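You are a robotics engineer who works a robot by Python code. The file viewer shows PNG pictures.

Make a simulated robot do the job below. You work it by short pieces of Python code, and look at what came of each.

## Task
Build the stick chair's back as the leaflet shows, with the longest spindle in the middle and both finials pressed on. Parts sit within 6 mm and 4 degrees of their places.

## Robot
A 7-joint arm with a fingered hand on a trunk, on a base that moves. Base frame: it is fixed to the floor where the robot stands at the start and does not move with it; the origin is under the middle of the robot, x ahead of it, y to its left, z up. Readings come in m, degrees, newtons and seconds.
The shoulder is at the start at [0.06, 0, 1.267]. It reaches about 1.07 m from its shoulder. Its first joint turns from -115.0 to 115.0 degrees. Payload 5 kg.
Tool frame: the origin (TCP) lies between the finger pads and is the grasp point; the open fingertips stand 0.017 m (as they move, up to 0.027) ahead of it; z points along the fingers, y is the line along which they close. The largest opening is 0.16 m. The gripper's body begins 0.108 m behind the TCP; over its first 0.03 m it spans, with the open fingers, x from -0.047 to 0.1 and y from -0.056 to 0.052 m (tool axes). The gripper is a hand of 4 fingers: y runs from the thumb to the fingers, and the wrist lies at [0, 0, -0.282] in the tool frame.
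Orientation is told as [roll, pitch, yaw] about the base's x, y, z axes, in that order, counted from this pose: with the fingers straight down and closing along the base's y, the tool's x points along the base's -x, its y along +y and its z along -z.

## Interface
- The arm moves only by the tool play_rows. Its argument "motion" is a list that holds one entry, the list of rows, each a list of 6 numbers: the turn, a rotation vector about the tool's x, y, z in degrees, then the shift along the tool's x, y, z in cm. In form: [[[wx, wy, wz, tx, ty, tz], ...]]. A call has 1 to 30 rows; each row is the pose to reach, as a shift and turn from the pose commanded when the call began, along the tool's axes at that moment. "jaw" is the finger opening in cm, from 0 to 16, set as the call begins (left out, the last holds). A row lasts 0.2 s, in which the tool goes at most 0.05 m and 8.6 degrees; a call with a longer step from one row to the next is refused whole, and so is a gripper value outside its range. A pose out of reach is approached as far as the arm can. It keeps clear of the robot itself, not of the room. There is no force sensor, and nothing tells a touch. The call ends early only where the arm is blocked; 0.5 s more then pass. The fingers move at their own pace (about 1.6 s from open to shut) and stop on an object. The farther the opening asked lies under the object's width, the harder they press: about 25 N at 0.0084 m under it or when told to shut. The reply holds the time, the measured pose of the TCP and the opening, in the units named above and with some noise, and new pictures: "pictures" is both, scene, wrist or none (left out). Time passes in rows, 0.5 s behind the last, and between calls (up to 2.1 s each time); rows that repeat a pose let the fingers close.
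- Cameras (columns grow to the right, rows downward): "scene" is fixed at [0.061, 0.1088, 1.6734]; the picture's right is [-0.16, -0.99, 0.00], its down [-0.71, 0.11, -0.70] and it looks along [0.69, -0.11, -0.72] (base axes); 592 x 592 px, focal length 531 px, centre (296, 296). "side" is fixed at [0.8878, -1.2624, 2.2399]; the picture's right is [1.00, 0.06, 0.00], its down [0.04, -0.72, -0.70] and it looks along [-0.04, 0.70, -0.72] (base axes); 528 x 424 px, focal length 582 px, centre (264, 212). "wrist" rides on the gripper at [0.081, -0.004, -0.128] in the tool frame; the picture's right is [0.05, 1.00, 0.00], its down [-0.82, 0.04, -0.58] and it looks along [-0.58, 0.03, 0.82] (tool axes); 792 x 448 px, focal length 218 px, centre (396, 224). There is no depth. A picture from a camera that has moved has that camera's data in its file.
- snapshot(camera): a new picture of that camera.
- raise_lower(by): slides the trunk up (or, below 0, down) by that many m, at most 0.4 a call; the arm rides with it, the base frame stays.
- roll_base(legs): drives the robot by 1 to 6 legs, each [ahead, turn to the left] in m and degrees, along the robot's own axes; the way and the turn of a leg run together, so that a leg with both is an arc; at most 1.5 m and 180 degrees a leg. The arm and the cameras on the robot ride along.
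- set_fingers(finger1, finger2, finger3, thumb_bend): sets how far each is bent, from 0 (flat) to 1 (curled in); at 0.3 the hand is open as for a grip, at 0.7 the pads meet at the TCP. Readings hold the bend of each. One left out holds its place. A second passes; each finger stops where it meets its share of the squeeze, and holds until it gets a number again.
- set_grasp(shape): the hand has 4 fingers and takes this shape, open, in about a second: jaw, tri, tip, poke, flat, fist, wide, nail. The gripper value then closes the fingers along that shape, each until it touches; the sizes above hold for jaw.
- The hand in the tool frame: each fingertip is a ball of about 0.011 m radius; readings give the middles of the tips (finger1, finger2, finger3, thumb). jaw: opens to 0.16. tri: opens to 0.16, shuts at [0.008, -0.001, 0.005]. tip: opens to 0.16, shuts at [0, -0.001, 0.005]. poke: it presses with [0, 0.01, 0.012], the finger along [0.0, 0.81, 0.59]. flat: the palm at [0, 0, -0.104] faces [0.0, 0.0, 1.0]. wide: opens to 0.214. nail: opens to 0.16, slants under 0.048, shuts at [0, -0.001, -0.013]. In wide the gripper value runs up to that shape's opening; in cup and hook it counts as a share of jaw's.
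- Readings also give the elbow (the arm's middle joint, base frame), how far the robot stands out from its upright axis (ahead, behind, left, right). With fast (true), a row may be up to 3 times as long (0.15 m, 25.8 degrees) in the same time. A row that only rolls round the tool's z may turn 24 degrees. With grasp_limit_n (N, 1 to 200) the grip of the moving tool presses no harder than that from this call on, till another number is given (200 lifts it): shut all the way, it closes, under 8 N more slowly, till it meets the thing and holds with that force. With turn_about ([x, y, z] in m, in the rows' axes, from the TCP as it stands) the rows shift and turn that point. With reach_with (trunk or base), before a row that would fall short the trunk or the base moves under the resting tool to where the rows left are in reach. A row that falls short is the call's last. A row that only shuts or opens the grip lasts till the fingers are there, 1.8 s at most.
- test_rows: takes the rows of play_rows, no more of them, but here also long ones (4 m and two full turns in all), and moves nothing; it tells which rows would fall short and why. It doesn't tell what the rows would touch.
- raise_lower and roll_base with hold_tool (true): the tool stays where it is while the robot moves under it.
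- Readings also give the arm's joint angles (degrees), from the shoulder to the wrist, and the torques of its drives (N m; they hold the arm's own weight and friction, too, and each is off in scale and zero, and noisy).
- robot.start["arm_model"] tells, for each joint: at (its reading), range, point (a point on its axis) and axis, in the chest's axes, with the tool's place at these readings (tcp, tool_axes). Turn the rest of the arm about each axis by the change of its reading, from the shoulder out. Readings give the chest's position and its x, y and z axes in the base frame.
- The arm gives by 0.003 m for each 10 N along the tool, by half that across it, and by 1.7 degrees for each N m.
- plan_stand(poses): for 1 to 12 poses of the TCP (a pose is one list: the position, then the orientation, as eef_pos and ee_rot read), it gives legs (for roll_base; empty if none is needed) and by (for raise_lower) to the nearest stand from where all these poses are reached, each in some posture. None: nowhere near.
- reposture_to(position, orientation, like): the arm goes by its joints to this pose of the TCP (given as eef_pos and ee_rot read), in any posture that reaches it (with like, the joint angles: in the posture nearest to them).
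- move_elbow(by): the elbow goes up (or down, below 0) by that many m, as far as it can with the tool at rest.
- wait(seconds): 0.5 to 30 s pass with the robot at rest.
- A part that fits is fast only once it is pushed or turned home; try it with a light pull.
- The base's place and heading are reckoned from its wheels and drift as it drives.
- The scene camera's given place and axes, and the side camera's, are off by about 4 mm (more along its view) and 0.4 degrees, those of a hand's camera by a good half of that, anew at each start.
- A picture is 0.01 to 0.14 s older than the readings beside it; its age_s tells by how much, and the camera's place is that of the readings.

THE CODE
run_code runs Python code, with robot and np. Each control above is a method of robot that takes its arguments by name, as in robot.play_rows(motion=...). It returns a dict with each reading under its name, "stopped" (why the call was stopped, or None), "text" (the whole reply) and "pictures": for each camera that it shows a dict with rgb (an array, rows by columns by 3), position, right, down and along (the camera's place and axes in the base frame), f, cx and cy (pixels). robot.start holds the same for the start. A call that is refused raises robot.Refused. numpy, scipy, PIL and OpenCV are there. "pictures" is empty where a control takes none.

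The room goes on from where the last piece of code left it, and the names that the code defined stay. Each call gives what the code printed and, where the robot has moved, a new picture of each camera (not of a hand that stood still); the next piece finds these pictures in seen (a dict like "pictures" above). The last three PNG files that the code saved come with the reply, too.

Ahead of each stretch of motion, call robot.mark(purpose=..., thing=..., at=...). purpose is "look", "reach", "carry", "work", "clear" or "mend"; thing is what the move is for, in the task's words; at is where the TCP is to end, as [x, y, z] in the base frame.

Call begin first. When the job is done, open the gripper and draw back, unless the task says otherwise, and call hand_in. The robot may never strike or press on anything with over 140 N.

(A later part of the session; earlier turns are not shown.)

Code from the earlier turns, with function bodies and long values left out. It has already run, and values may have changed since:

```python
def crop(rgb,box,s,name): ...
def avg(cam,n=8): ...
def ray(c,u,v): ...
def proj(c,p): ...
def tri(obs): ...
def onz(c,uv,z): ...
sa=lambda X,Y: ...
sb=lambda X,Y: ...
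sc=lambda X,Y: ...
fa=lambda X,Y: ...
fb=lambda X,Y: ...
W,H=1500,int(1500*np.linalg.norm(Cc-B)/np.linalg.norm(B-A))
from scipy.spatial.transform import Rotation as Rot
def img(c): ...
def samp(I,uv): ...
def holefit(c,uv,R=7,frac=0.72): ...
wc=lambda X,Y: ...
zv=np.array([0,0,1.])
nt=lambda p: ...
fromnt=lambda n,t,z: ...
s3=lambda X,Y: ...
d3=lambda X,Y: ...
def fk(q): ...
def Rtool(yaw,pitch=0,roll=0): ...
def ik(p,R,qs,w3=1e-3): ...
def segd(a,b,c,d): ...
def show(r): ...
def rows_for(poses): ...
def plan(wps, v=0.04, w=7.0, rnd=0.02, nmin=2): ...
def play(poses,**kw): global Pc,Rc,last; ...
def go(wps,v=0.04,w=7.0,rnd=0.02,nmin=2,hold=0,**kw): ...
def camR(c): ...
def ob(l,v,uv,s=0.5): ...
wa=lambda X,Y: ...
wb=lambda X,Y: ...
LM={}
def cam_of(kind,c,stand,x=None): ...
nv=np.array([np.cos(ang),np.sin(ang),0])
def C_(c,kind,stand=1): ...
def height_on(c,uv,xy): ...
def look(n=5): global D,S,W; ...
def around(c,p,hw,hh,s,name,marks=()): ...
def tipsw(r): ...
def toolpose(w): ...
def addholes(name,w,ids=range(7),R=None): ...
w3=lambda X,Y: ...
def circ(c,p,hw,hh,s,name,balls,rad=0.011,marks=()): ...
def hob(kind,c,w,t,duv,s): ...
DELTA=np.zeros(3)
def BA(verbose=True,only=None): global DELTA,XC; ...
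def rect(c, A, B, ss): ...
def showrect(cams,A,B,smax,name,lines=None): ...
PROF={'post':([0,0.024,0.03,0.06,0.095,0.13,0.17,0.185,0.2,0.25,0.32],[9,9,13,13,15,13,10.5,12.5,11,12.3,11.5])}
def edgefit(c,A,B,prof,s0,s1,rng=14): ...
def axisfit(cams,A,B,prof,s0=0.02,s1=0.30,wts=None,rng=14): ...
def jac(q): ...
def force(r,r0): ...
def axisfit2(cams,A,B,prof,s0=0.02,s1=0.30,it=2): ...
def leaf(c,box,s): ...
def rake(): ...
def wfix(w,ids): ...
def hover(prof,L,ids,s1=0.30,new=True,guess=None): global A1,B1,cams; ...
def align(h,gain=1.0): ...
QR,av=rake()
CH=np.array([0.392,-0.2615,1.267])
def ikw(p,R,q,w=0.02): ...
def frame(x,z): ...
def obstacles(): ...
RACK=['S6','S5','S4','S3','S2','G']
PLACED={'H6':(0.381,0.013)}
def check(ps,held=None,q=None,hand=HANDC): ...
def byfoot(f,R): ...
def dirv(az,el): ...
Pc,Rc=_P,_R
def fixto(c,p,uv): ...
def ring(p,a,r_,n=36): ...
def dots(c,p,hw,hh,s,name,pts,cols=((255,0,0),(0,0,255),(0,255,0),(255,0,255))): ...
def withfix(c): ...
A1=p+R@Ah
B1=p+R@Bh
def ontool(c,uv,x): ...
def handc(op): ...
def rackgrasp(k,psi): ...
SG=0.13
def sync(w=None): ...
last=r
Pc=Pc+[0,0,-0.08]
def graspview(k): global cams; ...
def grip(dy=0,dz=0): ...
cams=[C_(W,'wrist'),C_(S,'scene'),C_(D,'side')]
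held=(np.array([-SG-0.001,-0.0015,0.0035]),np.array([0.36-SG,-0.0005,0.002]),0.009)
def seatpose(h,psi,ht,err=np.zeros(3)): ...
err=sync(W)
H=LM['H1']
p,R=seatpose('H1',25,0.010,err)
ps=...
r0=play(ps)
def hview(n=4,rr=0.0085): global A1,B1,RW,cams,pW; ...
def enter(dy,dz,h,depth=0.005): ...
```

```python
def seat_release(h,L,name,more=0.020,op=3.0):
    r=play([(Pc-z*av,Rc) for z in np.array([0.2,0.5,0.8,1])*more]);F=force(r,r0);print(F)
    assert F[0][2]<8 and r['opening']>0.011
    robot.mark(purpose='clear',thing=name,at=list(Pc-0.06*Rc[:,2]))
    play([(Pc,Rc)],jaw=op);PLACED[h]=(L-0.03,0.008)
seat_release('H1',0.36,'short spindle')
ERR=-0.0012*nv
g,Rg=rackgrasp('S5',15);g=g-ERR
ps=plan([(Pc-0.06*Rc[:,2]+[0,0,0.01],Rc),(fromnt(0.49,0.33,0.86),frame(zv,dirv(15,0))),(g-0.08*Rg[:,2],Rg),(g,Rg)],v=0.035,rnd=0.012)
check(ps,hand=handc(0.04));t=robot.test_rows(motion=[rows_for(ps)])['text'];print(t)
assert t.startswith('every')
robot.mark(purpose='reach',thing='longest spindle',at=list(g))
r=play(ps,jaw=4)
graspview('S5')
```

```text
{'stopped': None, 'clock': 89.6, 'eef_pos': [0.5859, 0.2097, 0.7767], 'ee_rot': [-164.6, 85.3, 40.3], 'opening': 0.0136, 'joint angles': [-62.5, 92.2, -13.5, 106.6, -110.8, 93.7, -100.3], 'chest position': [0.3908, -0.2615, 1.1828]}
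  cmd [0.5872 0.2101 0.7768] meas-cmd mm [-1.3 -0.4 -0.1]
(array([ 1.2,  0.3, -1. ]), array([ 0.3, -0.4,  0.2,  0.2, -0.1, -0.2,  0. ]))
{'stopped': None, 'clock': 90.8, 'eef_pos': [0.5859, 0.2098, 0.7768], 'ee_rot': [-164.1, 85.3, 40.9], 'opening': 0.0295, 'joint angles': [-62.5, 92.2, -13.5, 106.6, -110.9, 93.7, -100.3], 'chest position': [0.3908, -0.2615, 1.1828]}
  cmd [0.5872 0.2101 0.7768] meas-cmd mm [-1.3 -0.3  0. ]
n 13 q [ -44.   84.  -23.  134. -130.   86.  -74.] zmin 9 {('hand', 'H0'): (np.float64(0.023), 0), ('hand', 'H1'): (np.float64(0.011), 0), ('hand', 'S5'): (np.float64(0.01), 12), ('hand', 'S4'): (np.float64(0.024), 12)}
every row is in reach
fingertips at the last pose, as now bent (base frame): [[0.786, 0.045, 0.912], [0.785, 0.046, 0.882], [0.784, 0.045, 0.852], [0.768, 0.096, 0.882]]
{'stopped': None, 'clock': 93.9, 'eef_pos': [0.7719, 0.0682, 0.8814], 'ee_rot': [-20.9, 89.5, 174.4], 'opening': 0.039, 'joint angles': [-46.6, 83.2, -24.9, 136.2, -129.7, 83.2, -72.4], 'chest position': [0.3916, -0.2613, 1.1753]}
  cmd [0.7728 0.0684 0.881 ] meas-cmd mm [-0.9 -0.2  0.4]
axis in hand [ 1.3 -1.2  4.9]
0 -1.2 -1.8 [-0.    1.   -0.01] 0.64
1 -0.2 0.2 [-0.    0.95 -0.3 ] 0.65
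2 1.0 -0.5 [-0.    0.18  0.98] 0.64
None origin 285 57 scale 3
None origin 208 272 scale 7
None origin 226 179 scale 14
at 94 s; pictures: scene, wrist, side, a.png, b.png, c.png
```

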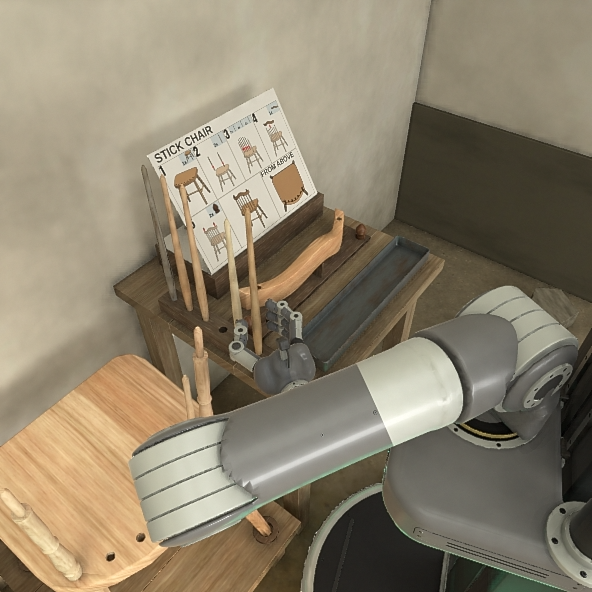

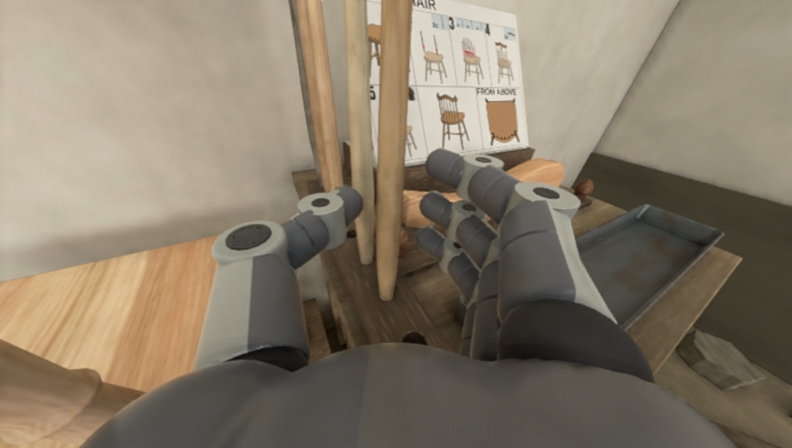

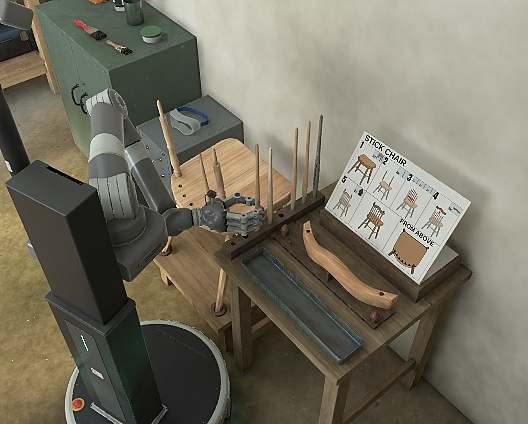

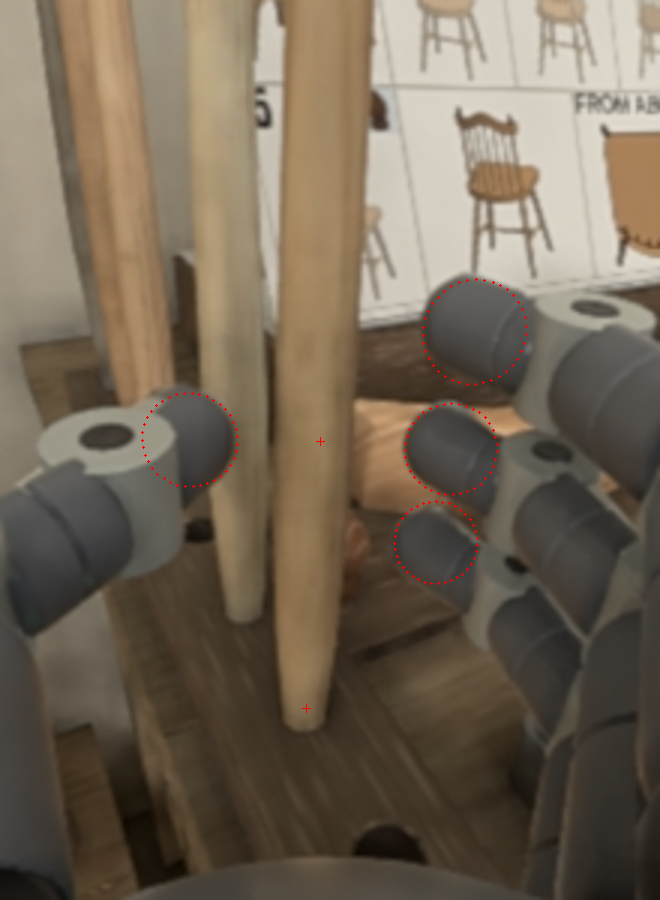

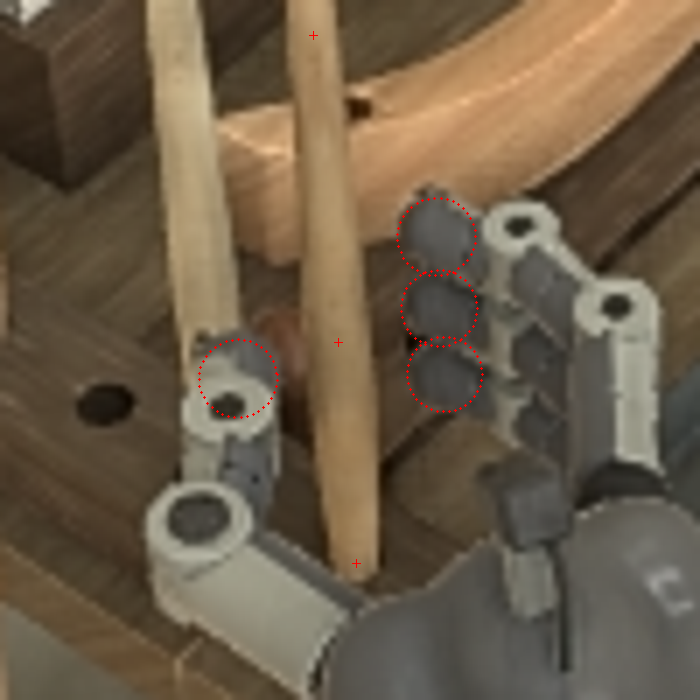

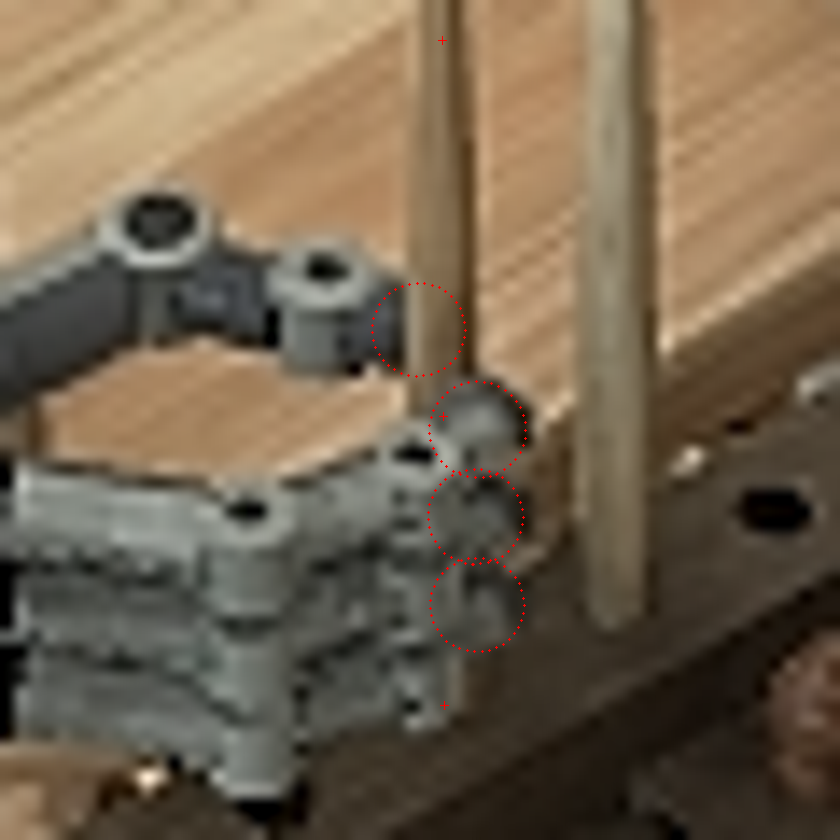

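```python
def carry(k,h,psi,L,name,mid):
    global held,H,r0
    held=(np.array([-SG-0.001,-0.0015,0.004]),np.array([L-SG,-0.0015,0.0035]),0.009);H=LM[h]
    if k in RACK:RACK.remove(k)
    p,R=seatpose(h,psi,0.010,ERR+[0,0,0.001]);up=Pc+0.048*Rc[:,0]
    lift=[(Pc+z*Rc[:,0],Rc) for z in (0.005,0.016,0.030,0.042)]
    _P=Pc.copy();globals()['Pc']=lift[-1][0]
    ps=lift+plan([(up+[0,0,0.002]-0.01*Rc[:,2],Rc)]+mid+[(p-0.035*R[:,2]+0.012*av,R),(p,R)],v=0.033,rnd=0.01)
    globals()['Pc']=_P
    check(ps[3:],held,hand=handc(0.014));t=robot.test_rows(motion=[rows_for(ps)])['text'];print(t.split('fingertips')[0]);return ps,t.startswith('every')
ps,ok=carry('S5','H3',35,0.405,'longest spindle',[(fromnt(0.52,0.40,0.925),frame(zv,dirv(10,0))),(fromnt(0.49,0.28,0.87),frame(av,dirv(18,0)))])
assert ok
r=grip();assert 0.012<r['opening']<0.02
robot.mark(purpose='carry',thing='longest spindle',at=list(seatpose('H3',35,-0.026)[0]))
r0=play(ps);print(r0['fingertips'])
hview()
```

```text
n 17 q [ -69.   87.  -12.  106. -116.   98. -108.] zmin 0.68 {('hand', 'S4'): (np.float64(0.024), 0), ('held', 'S4'): (np.float64(0.032), 0), ('hand', 'H0'): (np.float64(0.039), 4), ('hand', 'H1'): (np.float64(0.039), 10), ('held', 'H1'): (np.float64(0.046), 10)}
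every row is in reach

{'stopped': None, 'clock': 95.4, 'eef_pos': [0.772, 0.0681, 0.8814], 'ee_rot': [-20.2, 89.5, 175.0], 'opening': 0.0121, 'joint angles': [-46.6, 83.2, -24.9, 136.2, -129.8, 83.2, -72.4], 'chest position': [0.3917, -0.2613, 1.1753]}
  cmd [0.7728 0.0684 0.881 ] meas-cmd mm [-0.8 -0.3  0.4]
[[0.0294, 0.015, 0.0067], [0.0, 0.0155, 0.0068], [-0.0296, 0.0158, 0.0058], [-0.0002, -0.0209, 0.0035]]
{'stopped': None, 'clock': 99.8, 'eef_pos': [0.4915, 0.2697, 0.8105], 'ee_rot': [-173.1, 84.9, 41.8], 'opening': 0.012, 'joint angles': [-72.7, 86.7, -15.5, 106.5, -111.0, 93.2, -106.6], 'chest position': [0.392, -0.2608, 1.1785]}
  cmd [0.4926 0.2697 0.8105] meas-cmd mm [-1.1 -0.   0. ]
[[0.0297, 0.0139, 0.0071], [0.0004, 0.0152, 0.0068], [-0.0296, 0.0158, 0.0058], [0.0009, -0.0197, 0.0044]]
0 tip 0.0 top -4.0 [-0.    1.   -0.01] 0.62
1 tip 0.0 top -3.8 [-0.    0.96 -0.29] 0.68
2 tip -0.8 top -2.3 [0.   0.27 0.96] 0.54
model tip off (tool) mm [0.  0.6 0. ] h 7.4 lean [-5.13 -0.15]
b.png [349 282] 16
c.png [173 186] 28
at 100 s; pictures: scene, wrist, side, a.png, b.png, c.png
```

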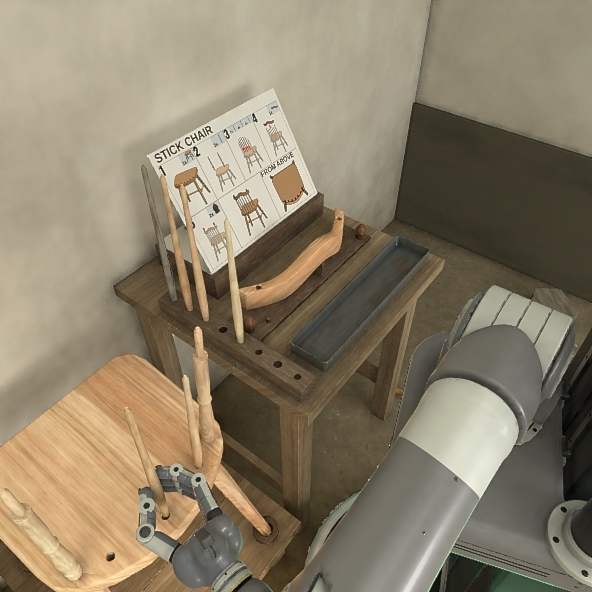

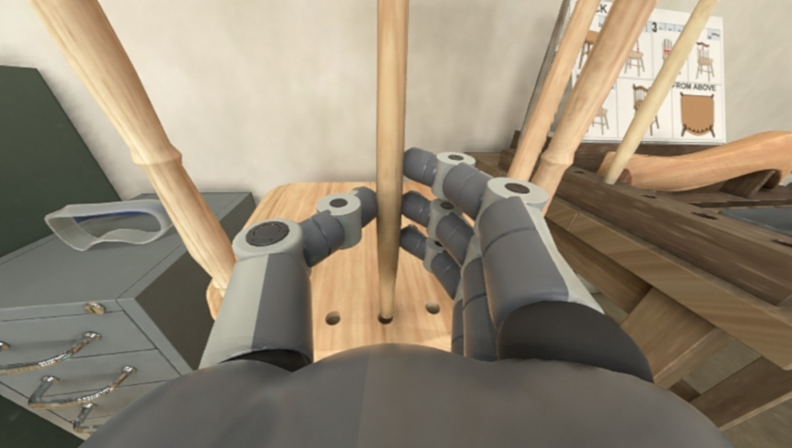

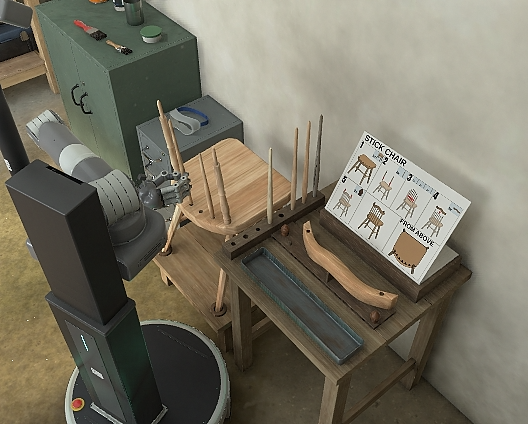

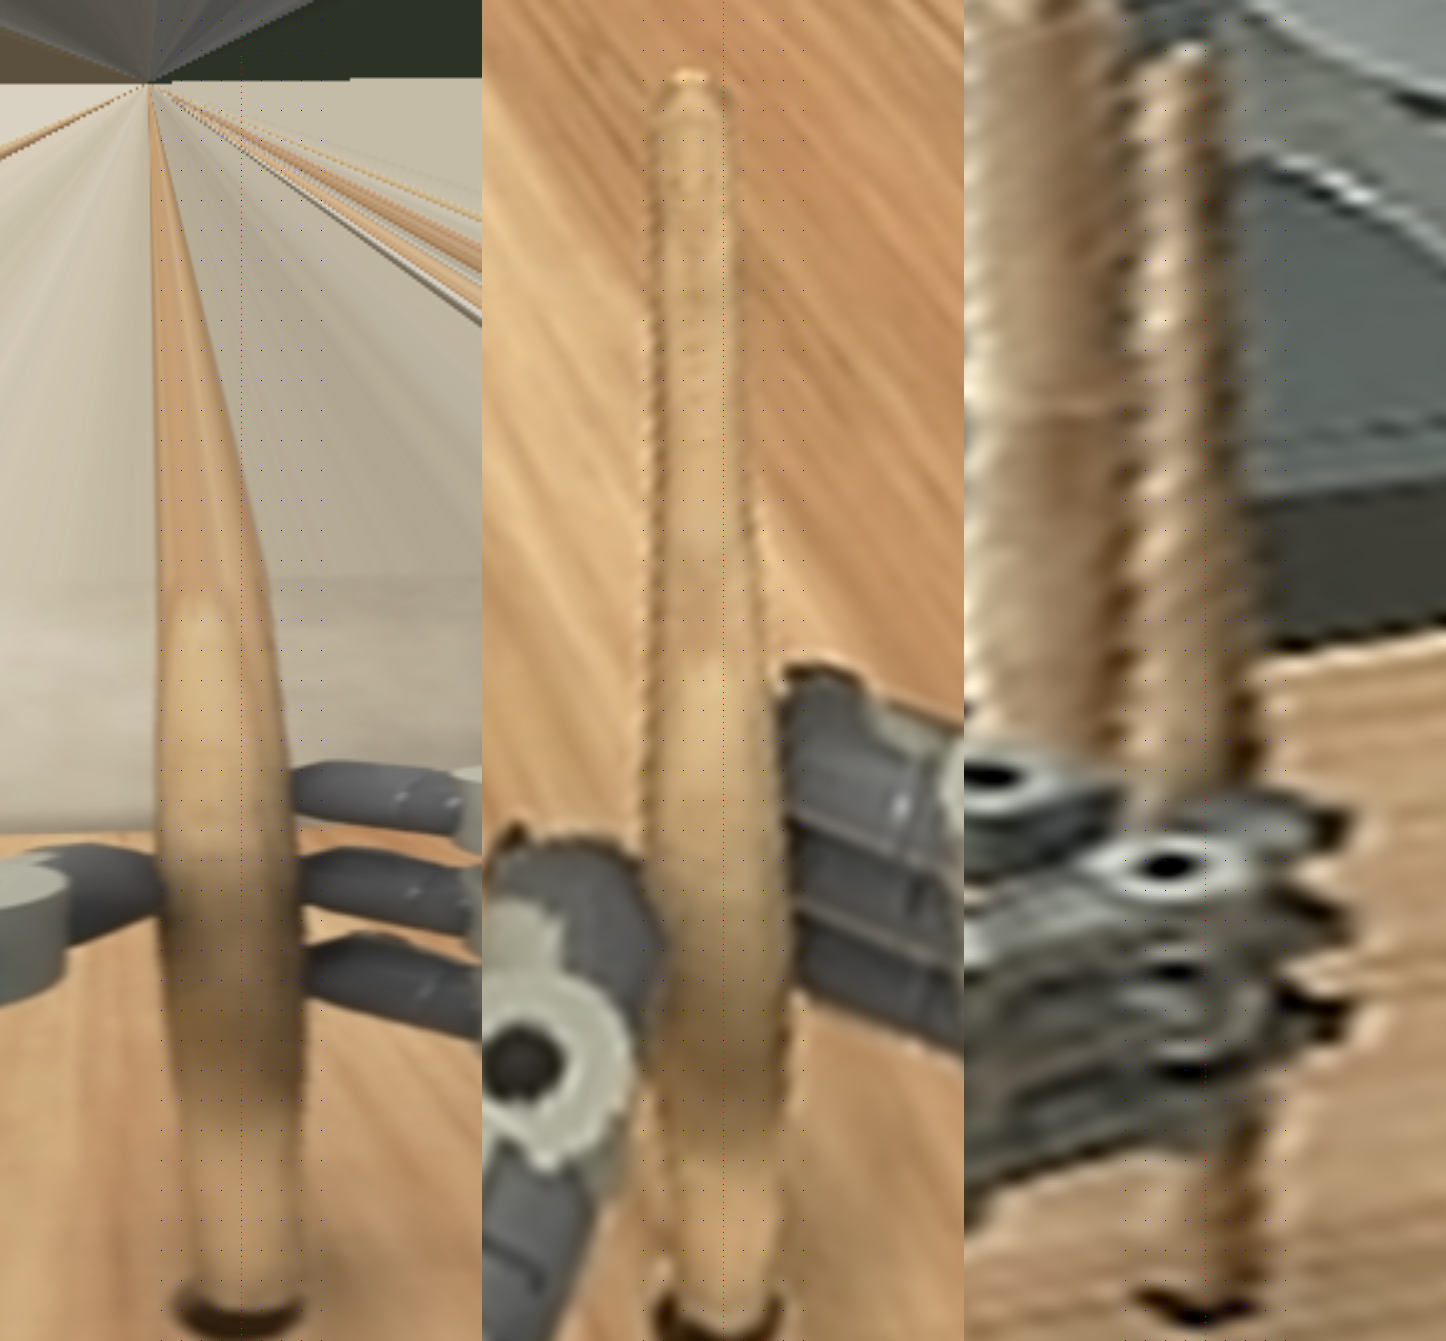

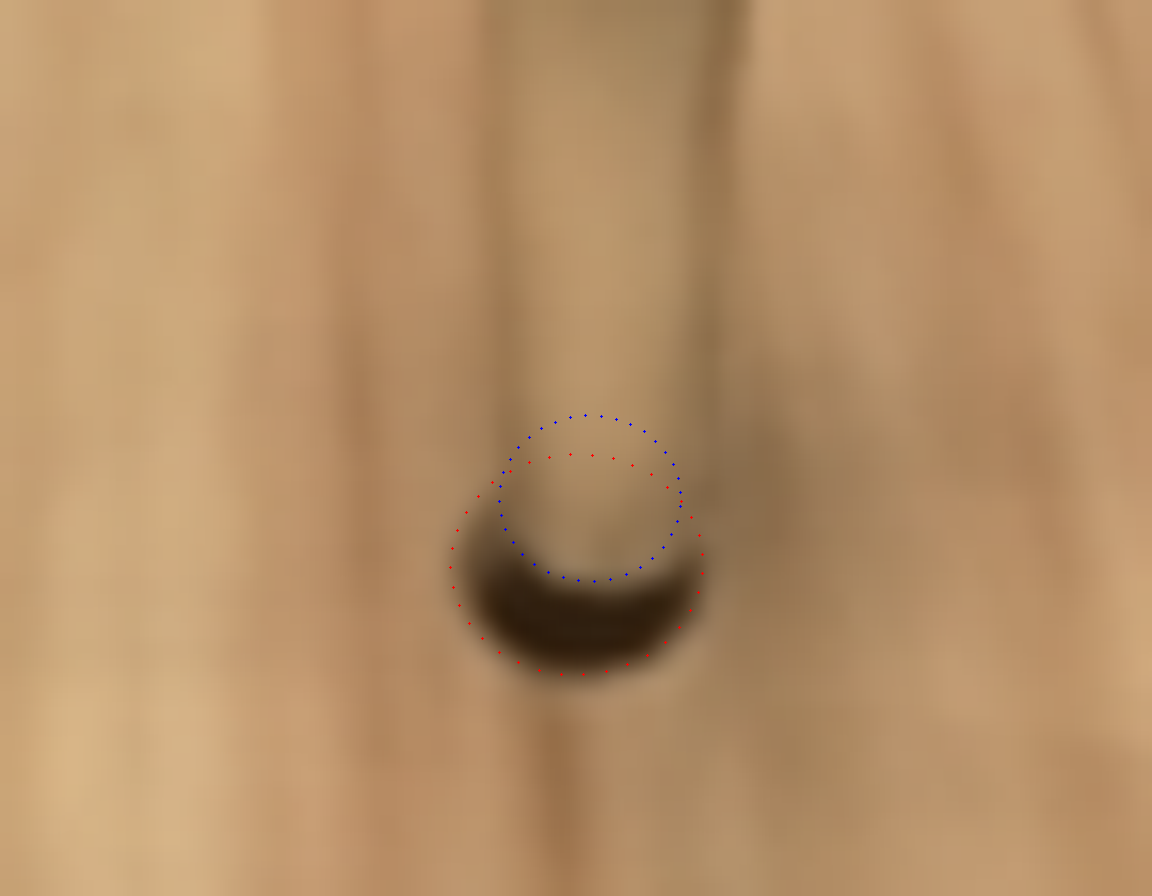

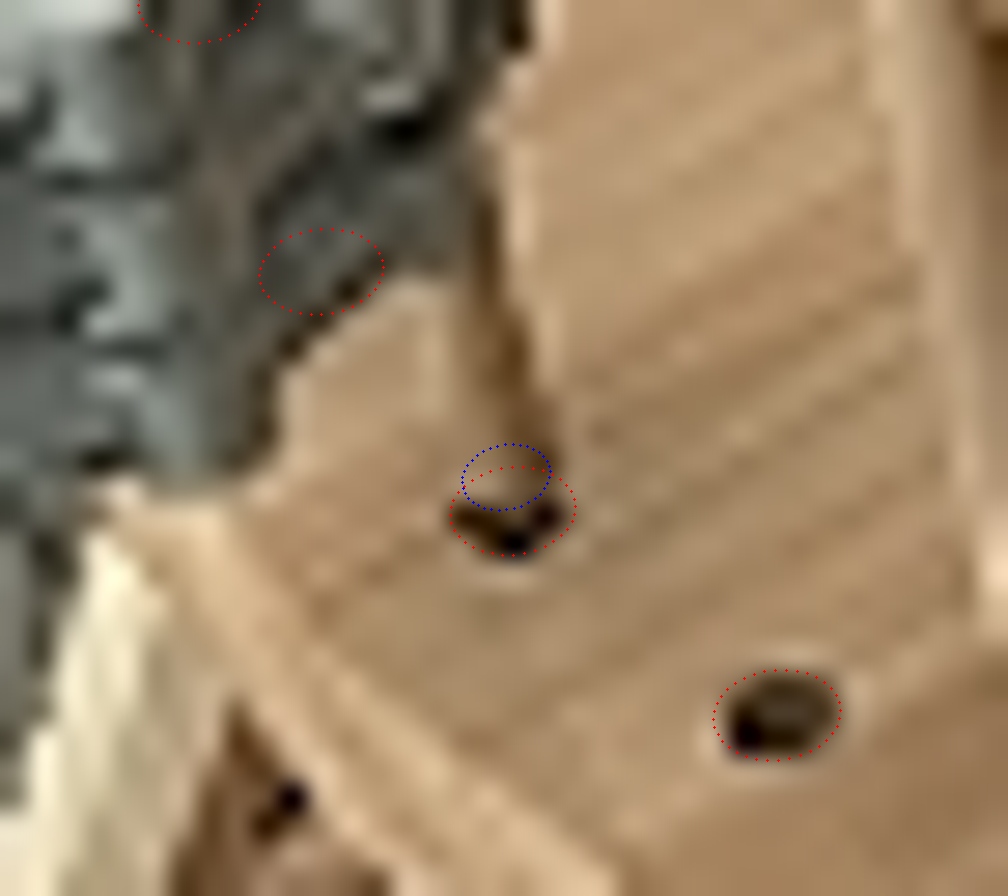

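```python
def insert(h,L,name,dy,dz,ht,op=3.0):
    p0=np.array(r0['eef_pos']);r=enter(dy,dz,ht+0.001);F=force(r,r0)[0];sunk=p0[2]-r['eef_pos'][2]
    print('sunk',sunk);assert F[2]<4 and sunk>ht+0.003 and r['opening']>0.0105
    w=avg('wrist',2);around(C_(w,'wrist'),LM[h],36,28,10,'t.png')
    r=play([(Pc-z*av,Rc) for z in (0.004,0.010,0.016,0.020)]);F=force(r,r0);print(F)
    assert F[0][2]<8 and r['opening']>0.0105
    robot.mark(purpose='clear',thing=name,at=list(Pc-0.06*Rc[:,2]))
    play([(Pc,Rc)],jaw=op);PLACED[h]=(L-0.03,0.008)
insert('H3',0.405,'longest spindle',-0.0005,0.0,0.0075)
g,Rg=rackgrasp('S4',22);g=g-ERR+0.001*-Rg[:,1]
ps=plan([(Pc-0.055*Rc[:,2]+[0,0,0.01],Rc),(fromnt(0.485,0.29,0.85),frame(zv,dirv(18,0))),(fromnt(0.52,0.40,0.88),frame(zv,dirv(15,0))),(g-0.07*Rg[:,2],Rg),(g,Rg)],v=0.038,rnd=0.012)
check(ps,hand=handc(0.04));t=robot.test_rows(motion=[rows_for(ps)])['text'];print(t)
assert t.startswith('every')
robot.mark(purpose='reach',thing='second short spindle',at=list(g))
r=play(ps,jaw=4)
graspview('S4')
```

```text
{'stopped': None, 'clock': 101.1, 'eef_pos': [0.4903, 0.2707, 0.798], 'ee_rot': [-171.7, 84.8, 43.3], 'opening': 0.012, 'joint angles': [-72.6, 88.5, -15.3, 104.6, -110.6, 93.3, -106.6], 'chest position': [0.3919, -0.2606, 1.1784]}
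  cmd [0.4932 0.2709 0.7971] meas-cmd mm [-2.9 -0.2  0.9]
(array([ 0.9, -0.2,  0.3]), array([-0.6,  0.7, -0.5, -0.2,  0.2,  0. , -0. ])) [[0.0297, 0.0139, 0.0071], [0.0004, 0.0152, 0.0068], [-0.0296, 0.0158, 0.0058], [0.0009, -0.0197, 0.0044]]
sunk 0.012499999999999956
t.png origin 350 280 scale 10
{'stopped': None, 'clock': 102.2, 'eef_pos': [0.4932, 0.2726, 0.7768], 'ee_rot': [-173.8, 85.0, 41.1], 'opening': 0.0121, 'joint angles': [-71.6, 90.5, -14.7, 102.2, -111.2, 94.0, -107.2], 'chest position': [0.3913, -0.2613, 1.1739]}
  cmd [0.4945 0.2721 0.7771] meas-cmd mm [-1.3  0.5 -0.3]
(array([ 1.8, -0.2, -0.3]), array([-0.3,  0.1, -0.2,  0.2,  0.1, -0.3, -0. ]))
{'stopped': None, 'clock': 103.4, 'eef_pos': [0.4931, 0.2725, 0.7769], 'ee_rot': [-175.2, 85.2, 39.9], 'opening': 0.0314, 'joint angles': [-71.5, 90.4, -14.7, 102.4, -111.3, 93.9, -107.2], 'chest position': [0.3914, -0.2614, 1.1738]}
  cmd [0.4945 0.2721 0.7771] meas-cmd mm [-1.4  0.4 -0.2]
n 15 q [ -44.   89.  -31.  132. -140.   85.  -68.] zmin 9 {('hand', 'H3'): (np.float64(0.012), 0), ('hand', 'H1'): (np.float64(0.041), 6), ('hand', 'H0'): (np.float64(0.038), 10), ('hand', 'S4'): (np.float64(0.009), 14)}
every row is in reach
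fingertips at the last pose, as now bent (base frame): [[0.823, 0.083, 0.912], [0.823, 0.083, 0.882], [0.823, 0.084, 0.852], [0.801, 0.132, 0.882]]
{'stopped': None, 'clock': 106.8, 'eef_pos': [0.8079, 0.1026, 0.8827], 'ee_rot': [-126.0, 89.9, 76.0], 'opening': 0.0411, 'joint angles': [-47.6, 88.3, -33.1, 134.1, -138.9, 81.0, -65.0], 'chest position': [0.3918, -0.2625, 1.1705]}
  cmd [0.8088 0.1046 0.881 ] meas-cmd mm [-0.9 -2.   1.7]
axis in hand [ 0.9 -1.1  6.1]
0 -1.5 -2.0 [ 0.    1.   -0.01] 0.68
1 -0.5 0.2 [ 0.    0.93 -0.37] 0.64
2 -2.0 0.2 [-0.    0.32  0.95] 0.59
None origin 285 57 scale 3
None origin 189 261 scale 7
None origin 238 172 scale 14
at 107 s; pictures: scene, wrist, side, a.png, b.png, c.png
```

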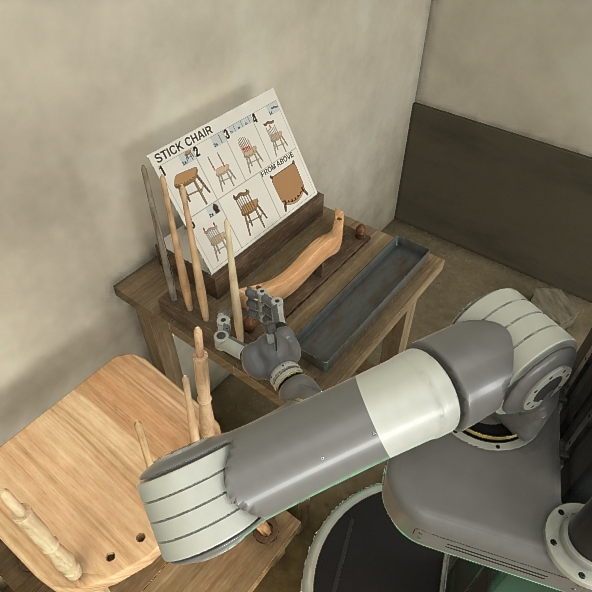

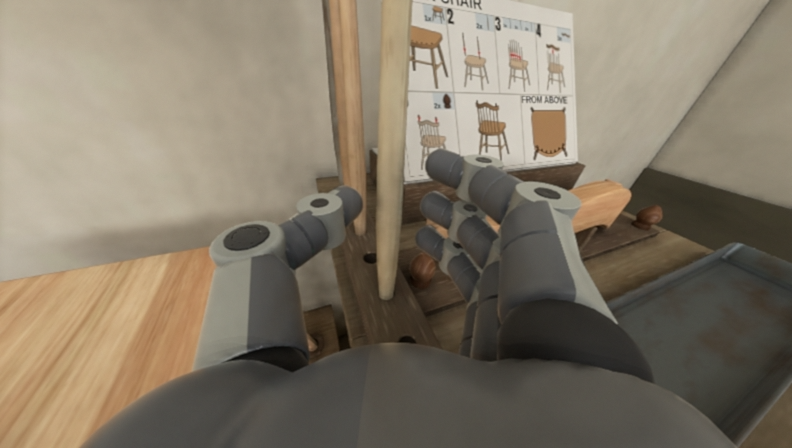

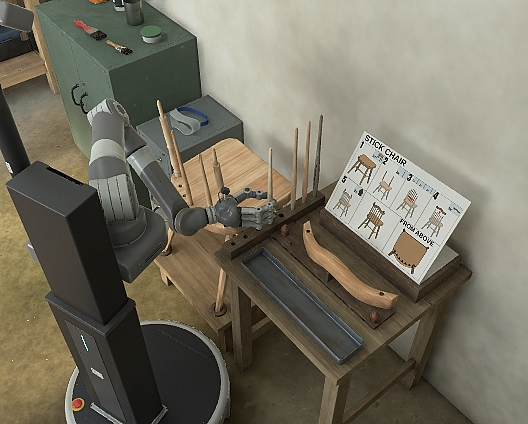

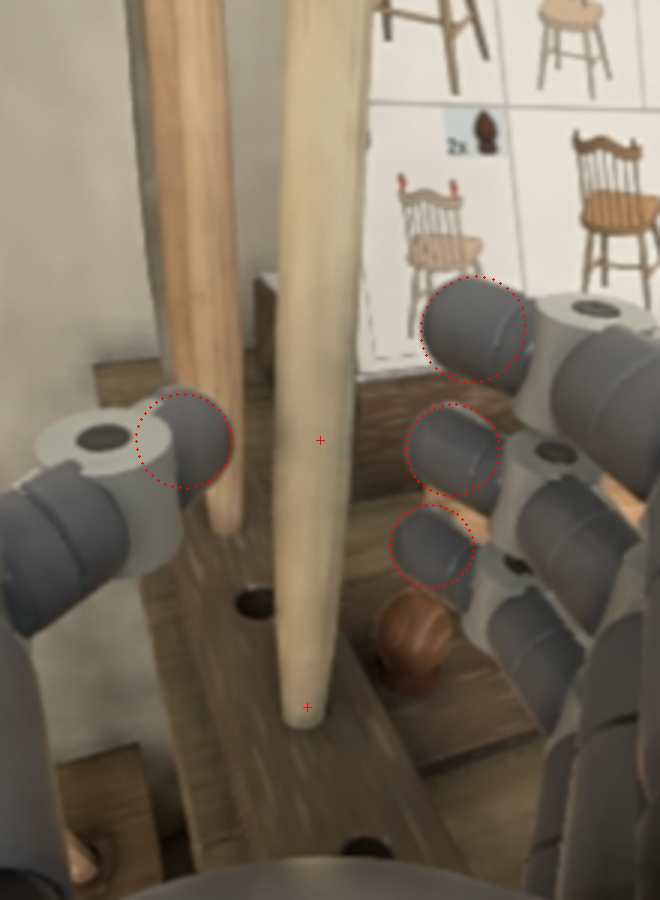

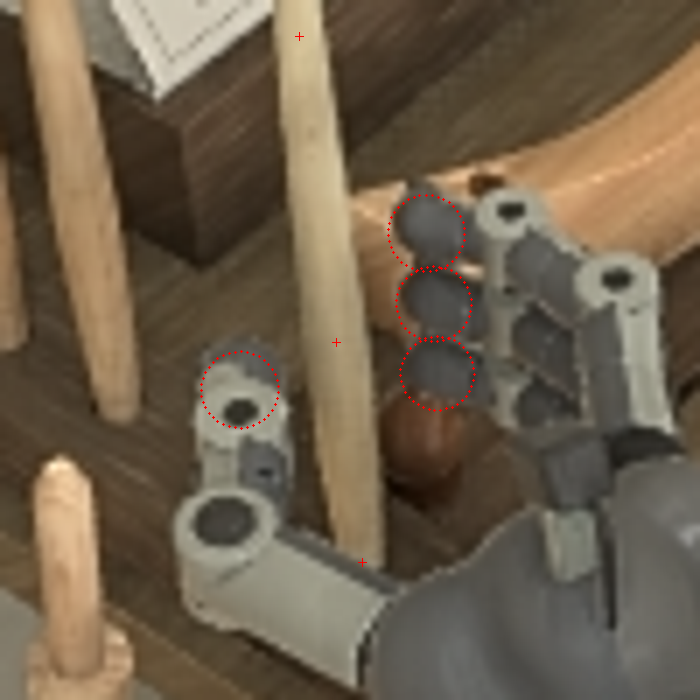

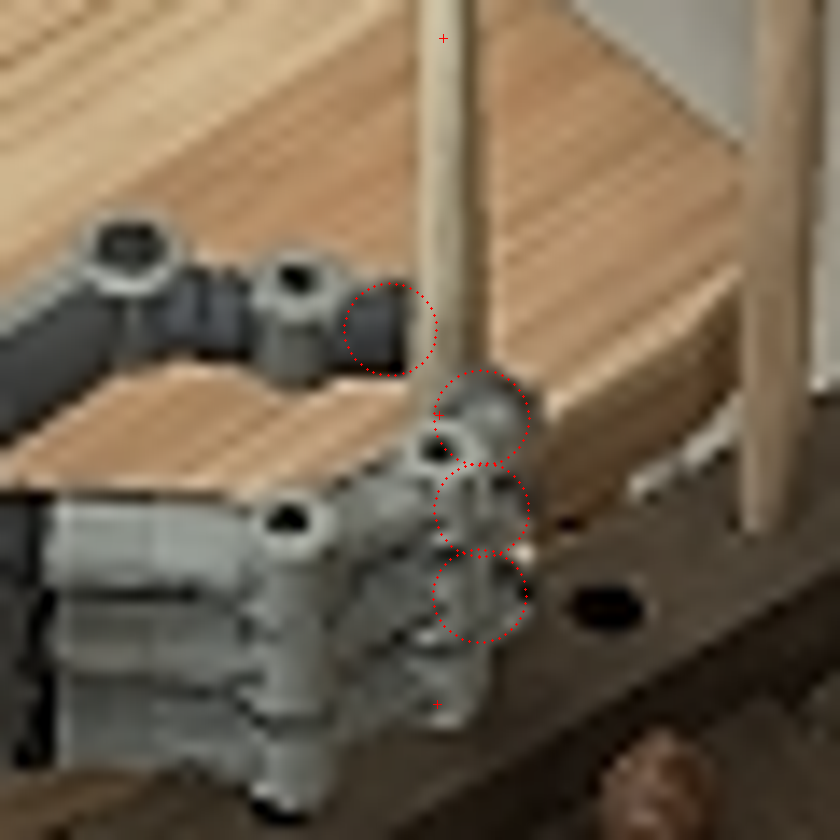

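```python
CH[2]=last['chest position'][2]
ps,ok=carry('S4','H5',32,0.36,'second short spindle',[(fromnt(0.535,0.40,0.925),frame(zv,dirv(10,0))),(fromnt(0.48,0.28,0.87),frame(av,dirv(18,0))),(fromnt(0.48,0.12,0.84),frame(av,dirv(28,0)))])
assert ok
r=grip();assert 0.011<r['opening']<0.02
robot.mark(purpose='carry',thing='second short spindle',at=list(seatpose('H5',32,-0.026)[0]))
r0=play(ps);print(r0['fingertips'])
hview()
```

```text
n 21 q [ -69.   86.  -15.   88. -110.   97. -127.] zmin 0.681 {('hand', 'H0'): (np.float64(0.023), 4), ('hand', 'H1'): (np.float64(0.041), 7), ('hand', 'H3'): (np.float64(0.033), 13), ('held', 'H3'): (np.float64(0.038), 14), ('hand', 'H6'): (np.float64(0.017), 20), ('held', 'H6'): (np.float64(0.038), 20)}
every row is in reach

{'stopped': None, 'clock': 108.5, 'eef_pos': [0.8074, 0.103, 0.8831], 'ee_rot': [-114.5, 90.0, 87.4], 'opening': 0.0146, 'joint angles': [-47.6, 88.2, -33.1, 134.2, -138.9, 81.0, -65.0], 'chest position': [0.3916, -0.2624, 1.1703]}
  cmd [0.8088 0.1046 0.881 ] meas-cmd mm [-1.4 -1.6  2.1]
[[0.03, 0.0139, 0.0053], [-0.0001, 0.0151, 0.0059], [-0.0305, 0.0149, 0.006], [-0.0001, -0.0213, 0.0037]]
{'stopped': None, 'clock': 113.8, 'eef_pos': [0.4317, 0.365, 0.8098], 'ee_rot': [-168.6, 84.8, 43.5], 'opening': 0.0138, 'joint angles': [-73.5, 87.4, -20.1, 88.0, -102.5, 91.5, -125.5], 'chest position': [0.3915, -0.2623, 1.1705]}
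  cmd [0.4323 0.3657 0.8115] meas-cmd mm [-0.6 -0.7 -1.7]
[[0.03, 0.0139, 0.0053], [-0.0001, 0.0151, 0.0059], [-0.0305, 0.0149, 0.006], [-0.0004, -0.0201, 0.0045]]
0 tip -1.0 top -4.0 [-0.    1.   -0.01] 0.59
1 tip -2.5 top -3.3 [0.   1.   0.04] 0.71
2 tip -4.5 top -2.3 [0.   0.2  0.98] 0.57
model tip off (tool) mm [-0.   1.5  0.4] h 6.5 lean [-5.33  0.02]
b.png [348 282] 16
c.png [161 168] 28
at 114 s; pictures: scene, wrist, side, a.png, b.png, c.png
```

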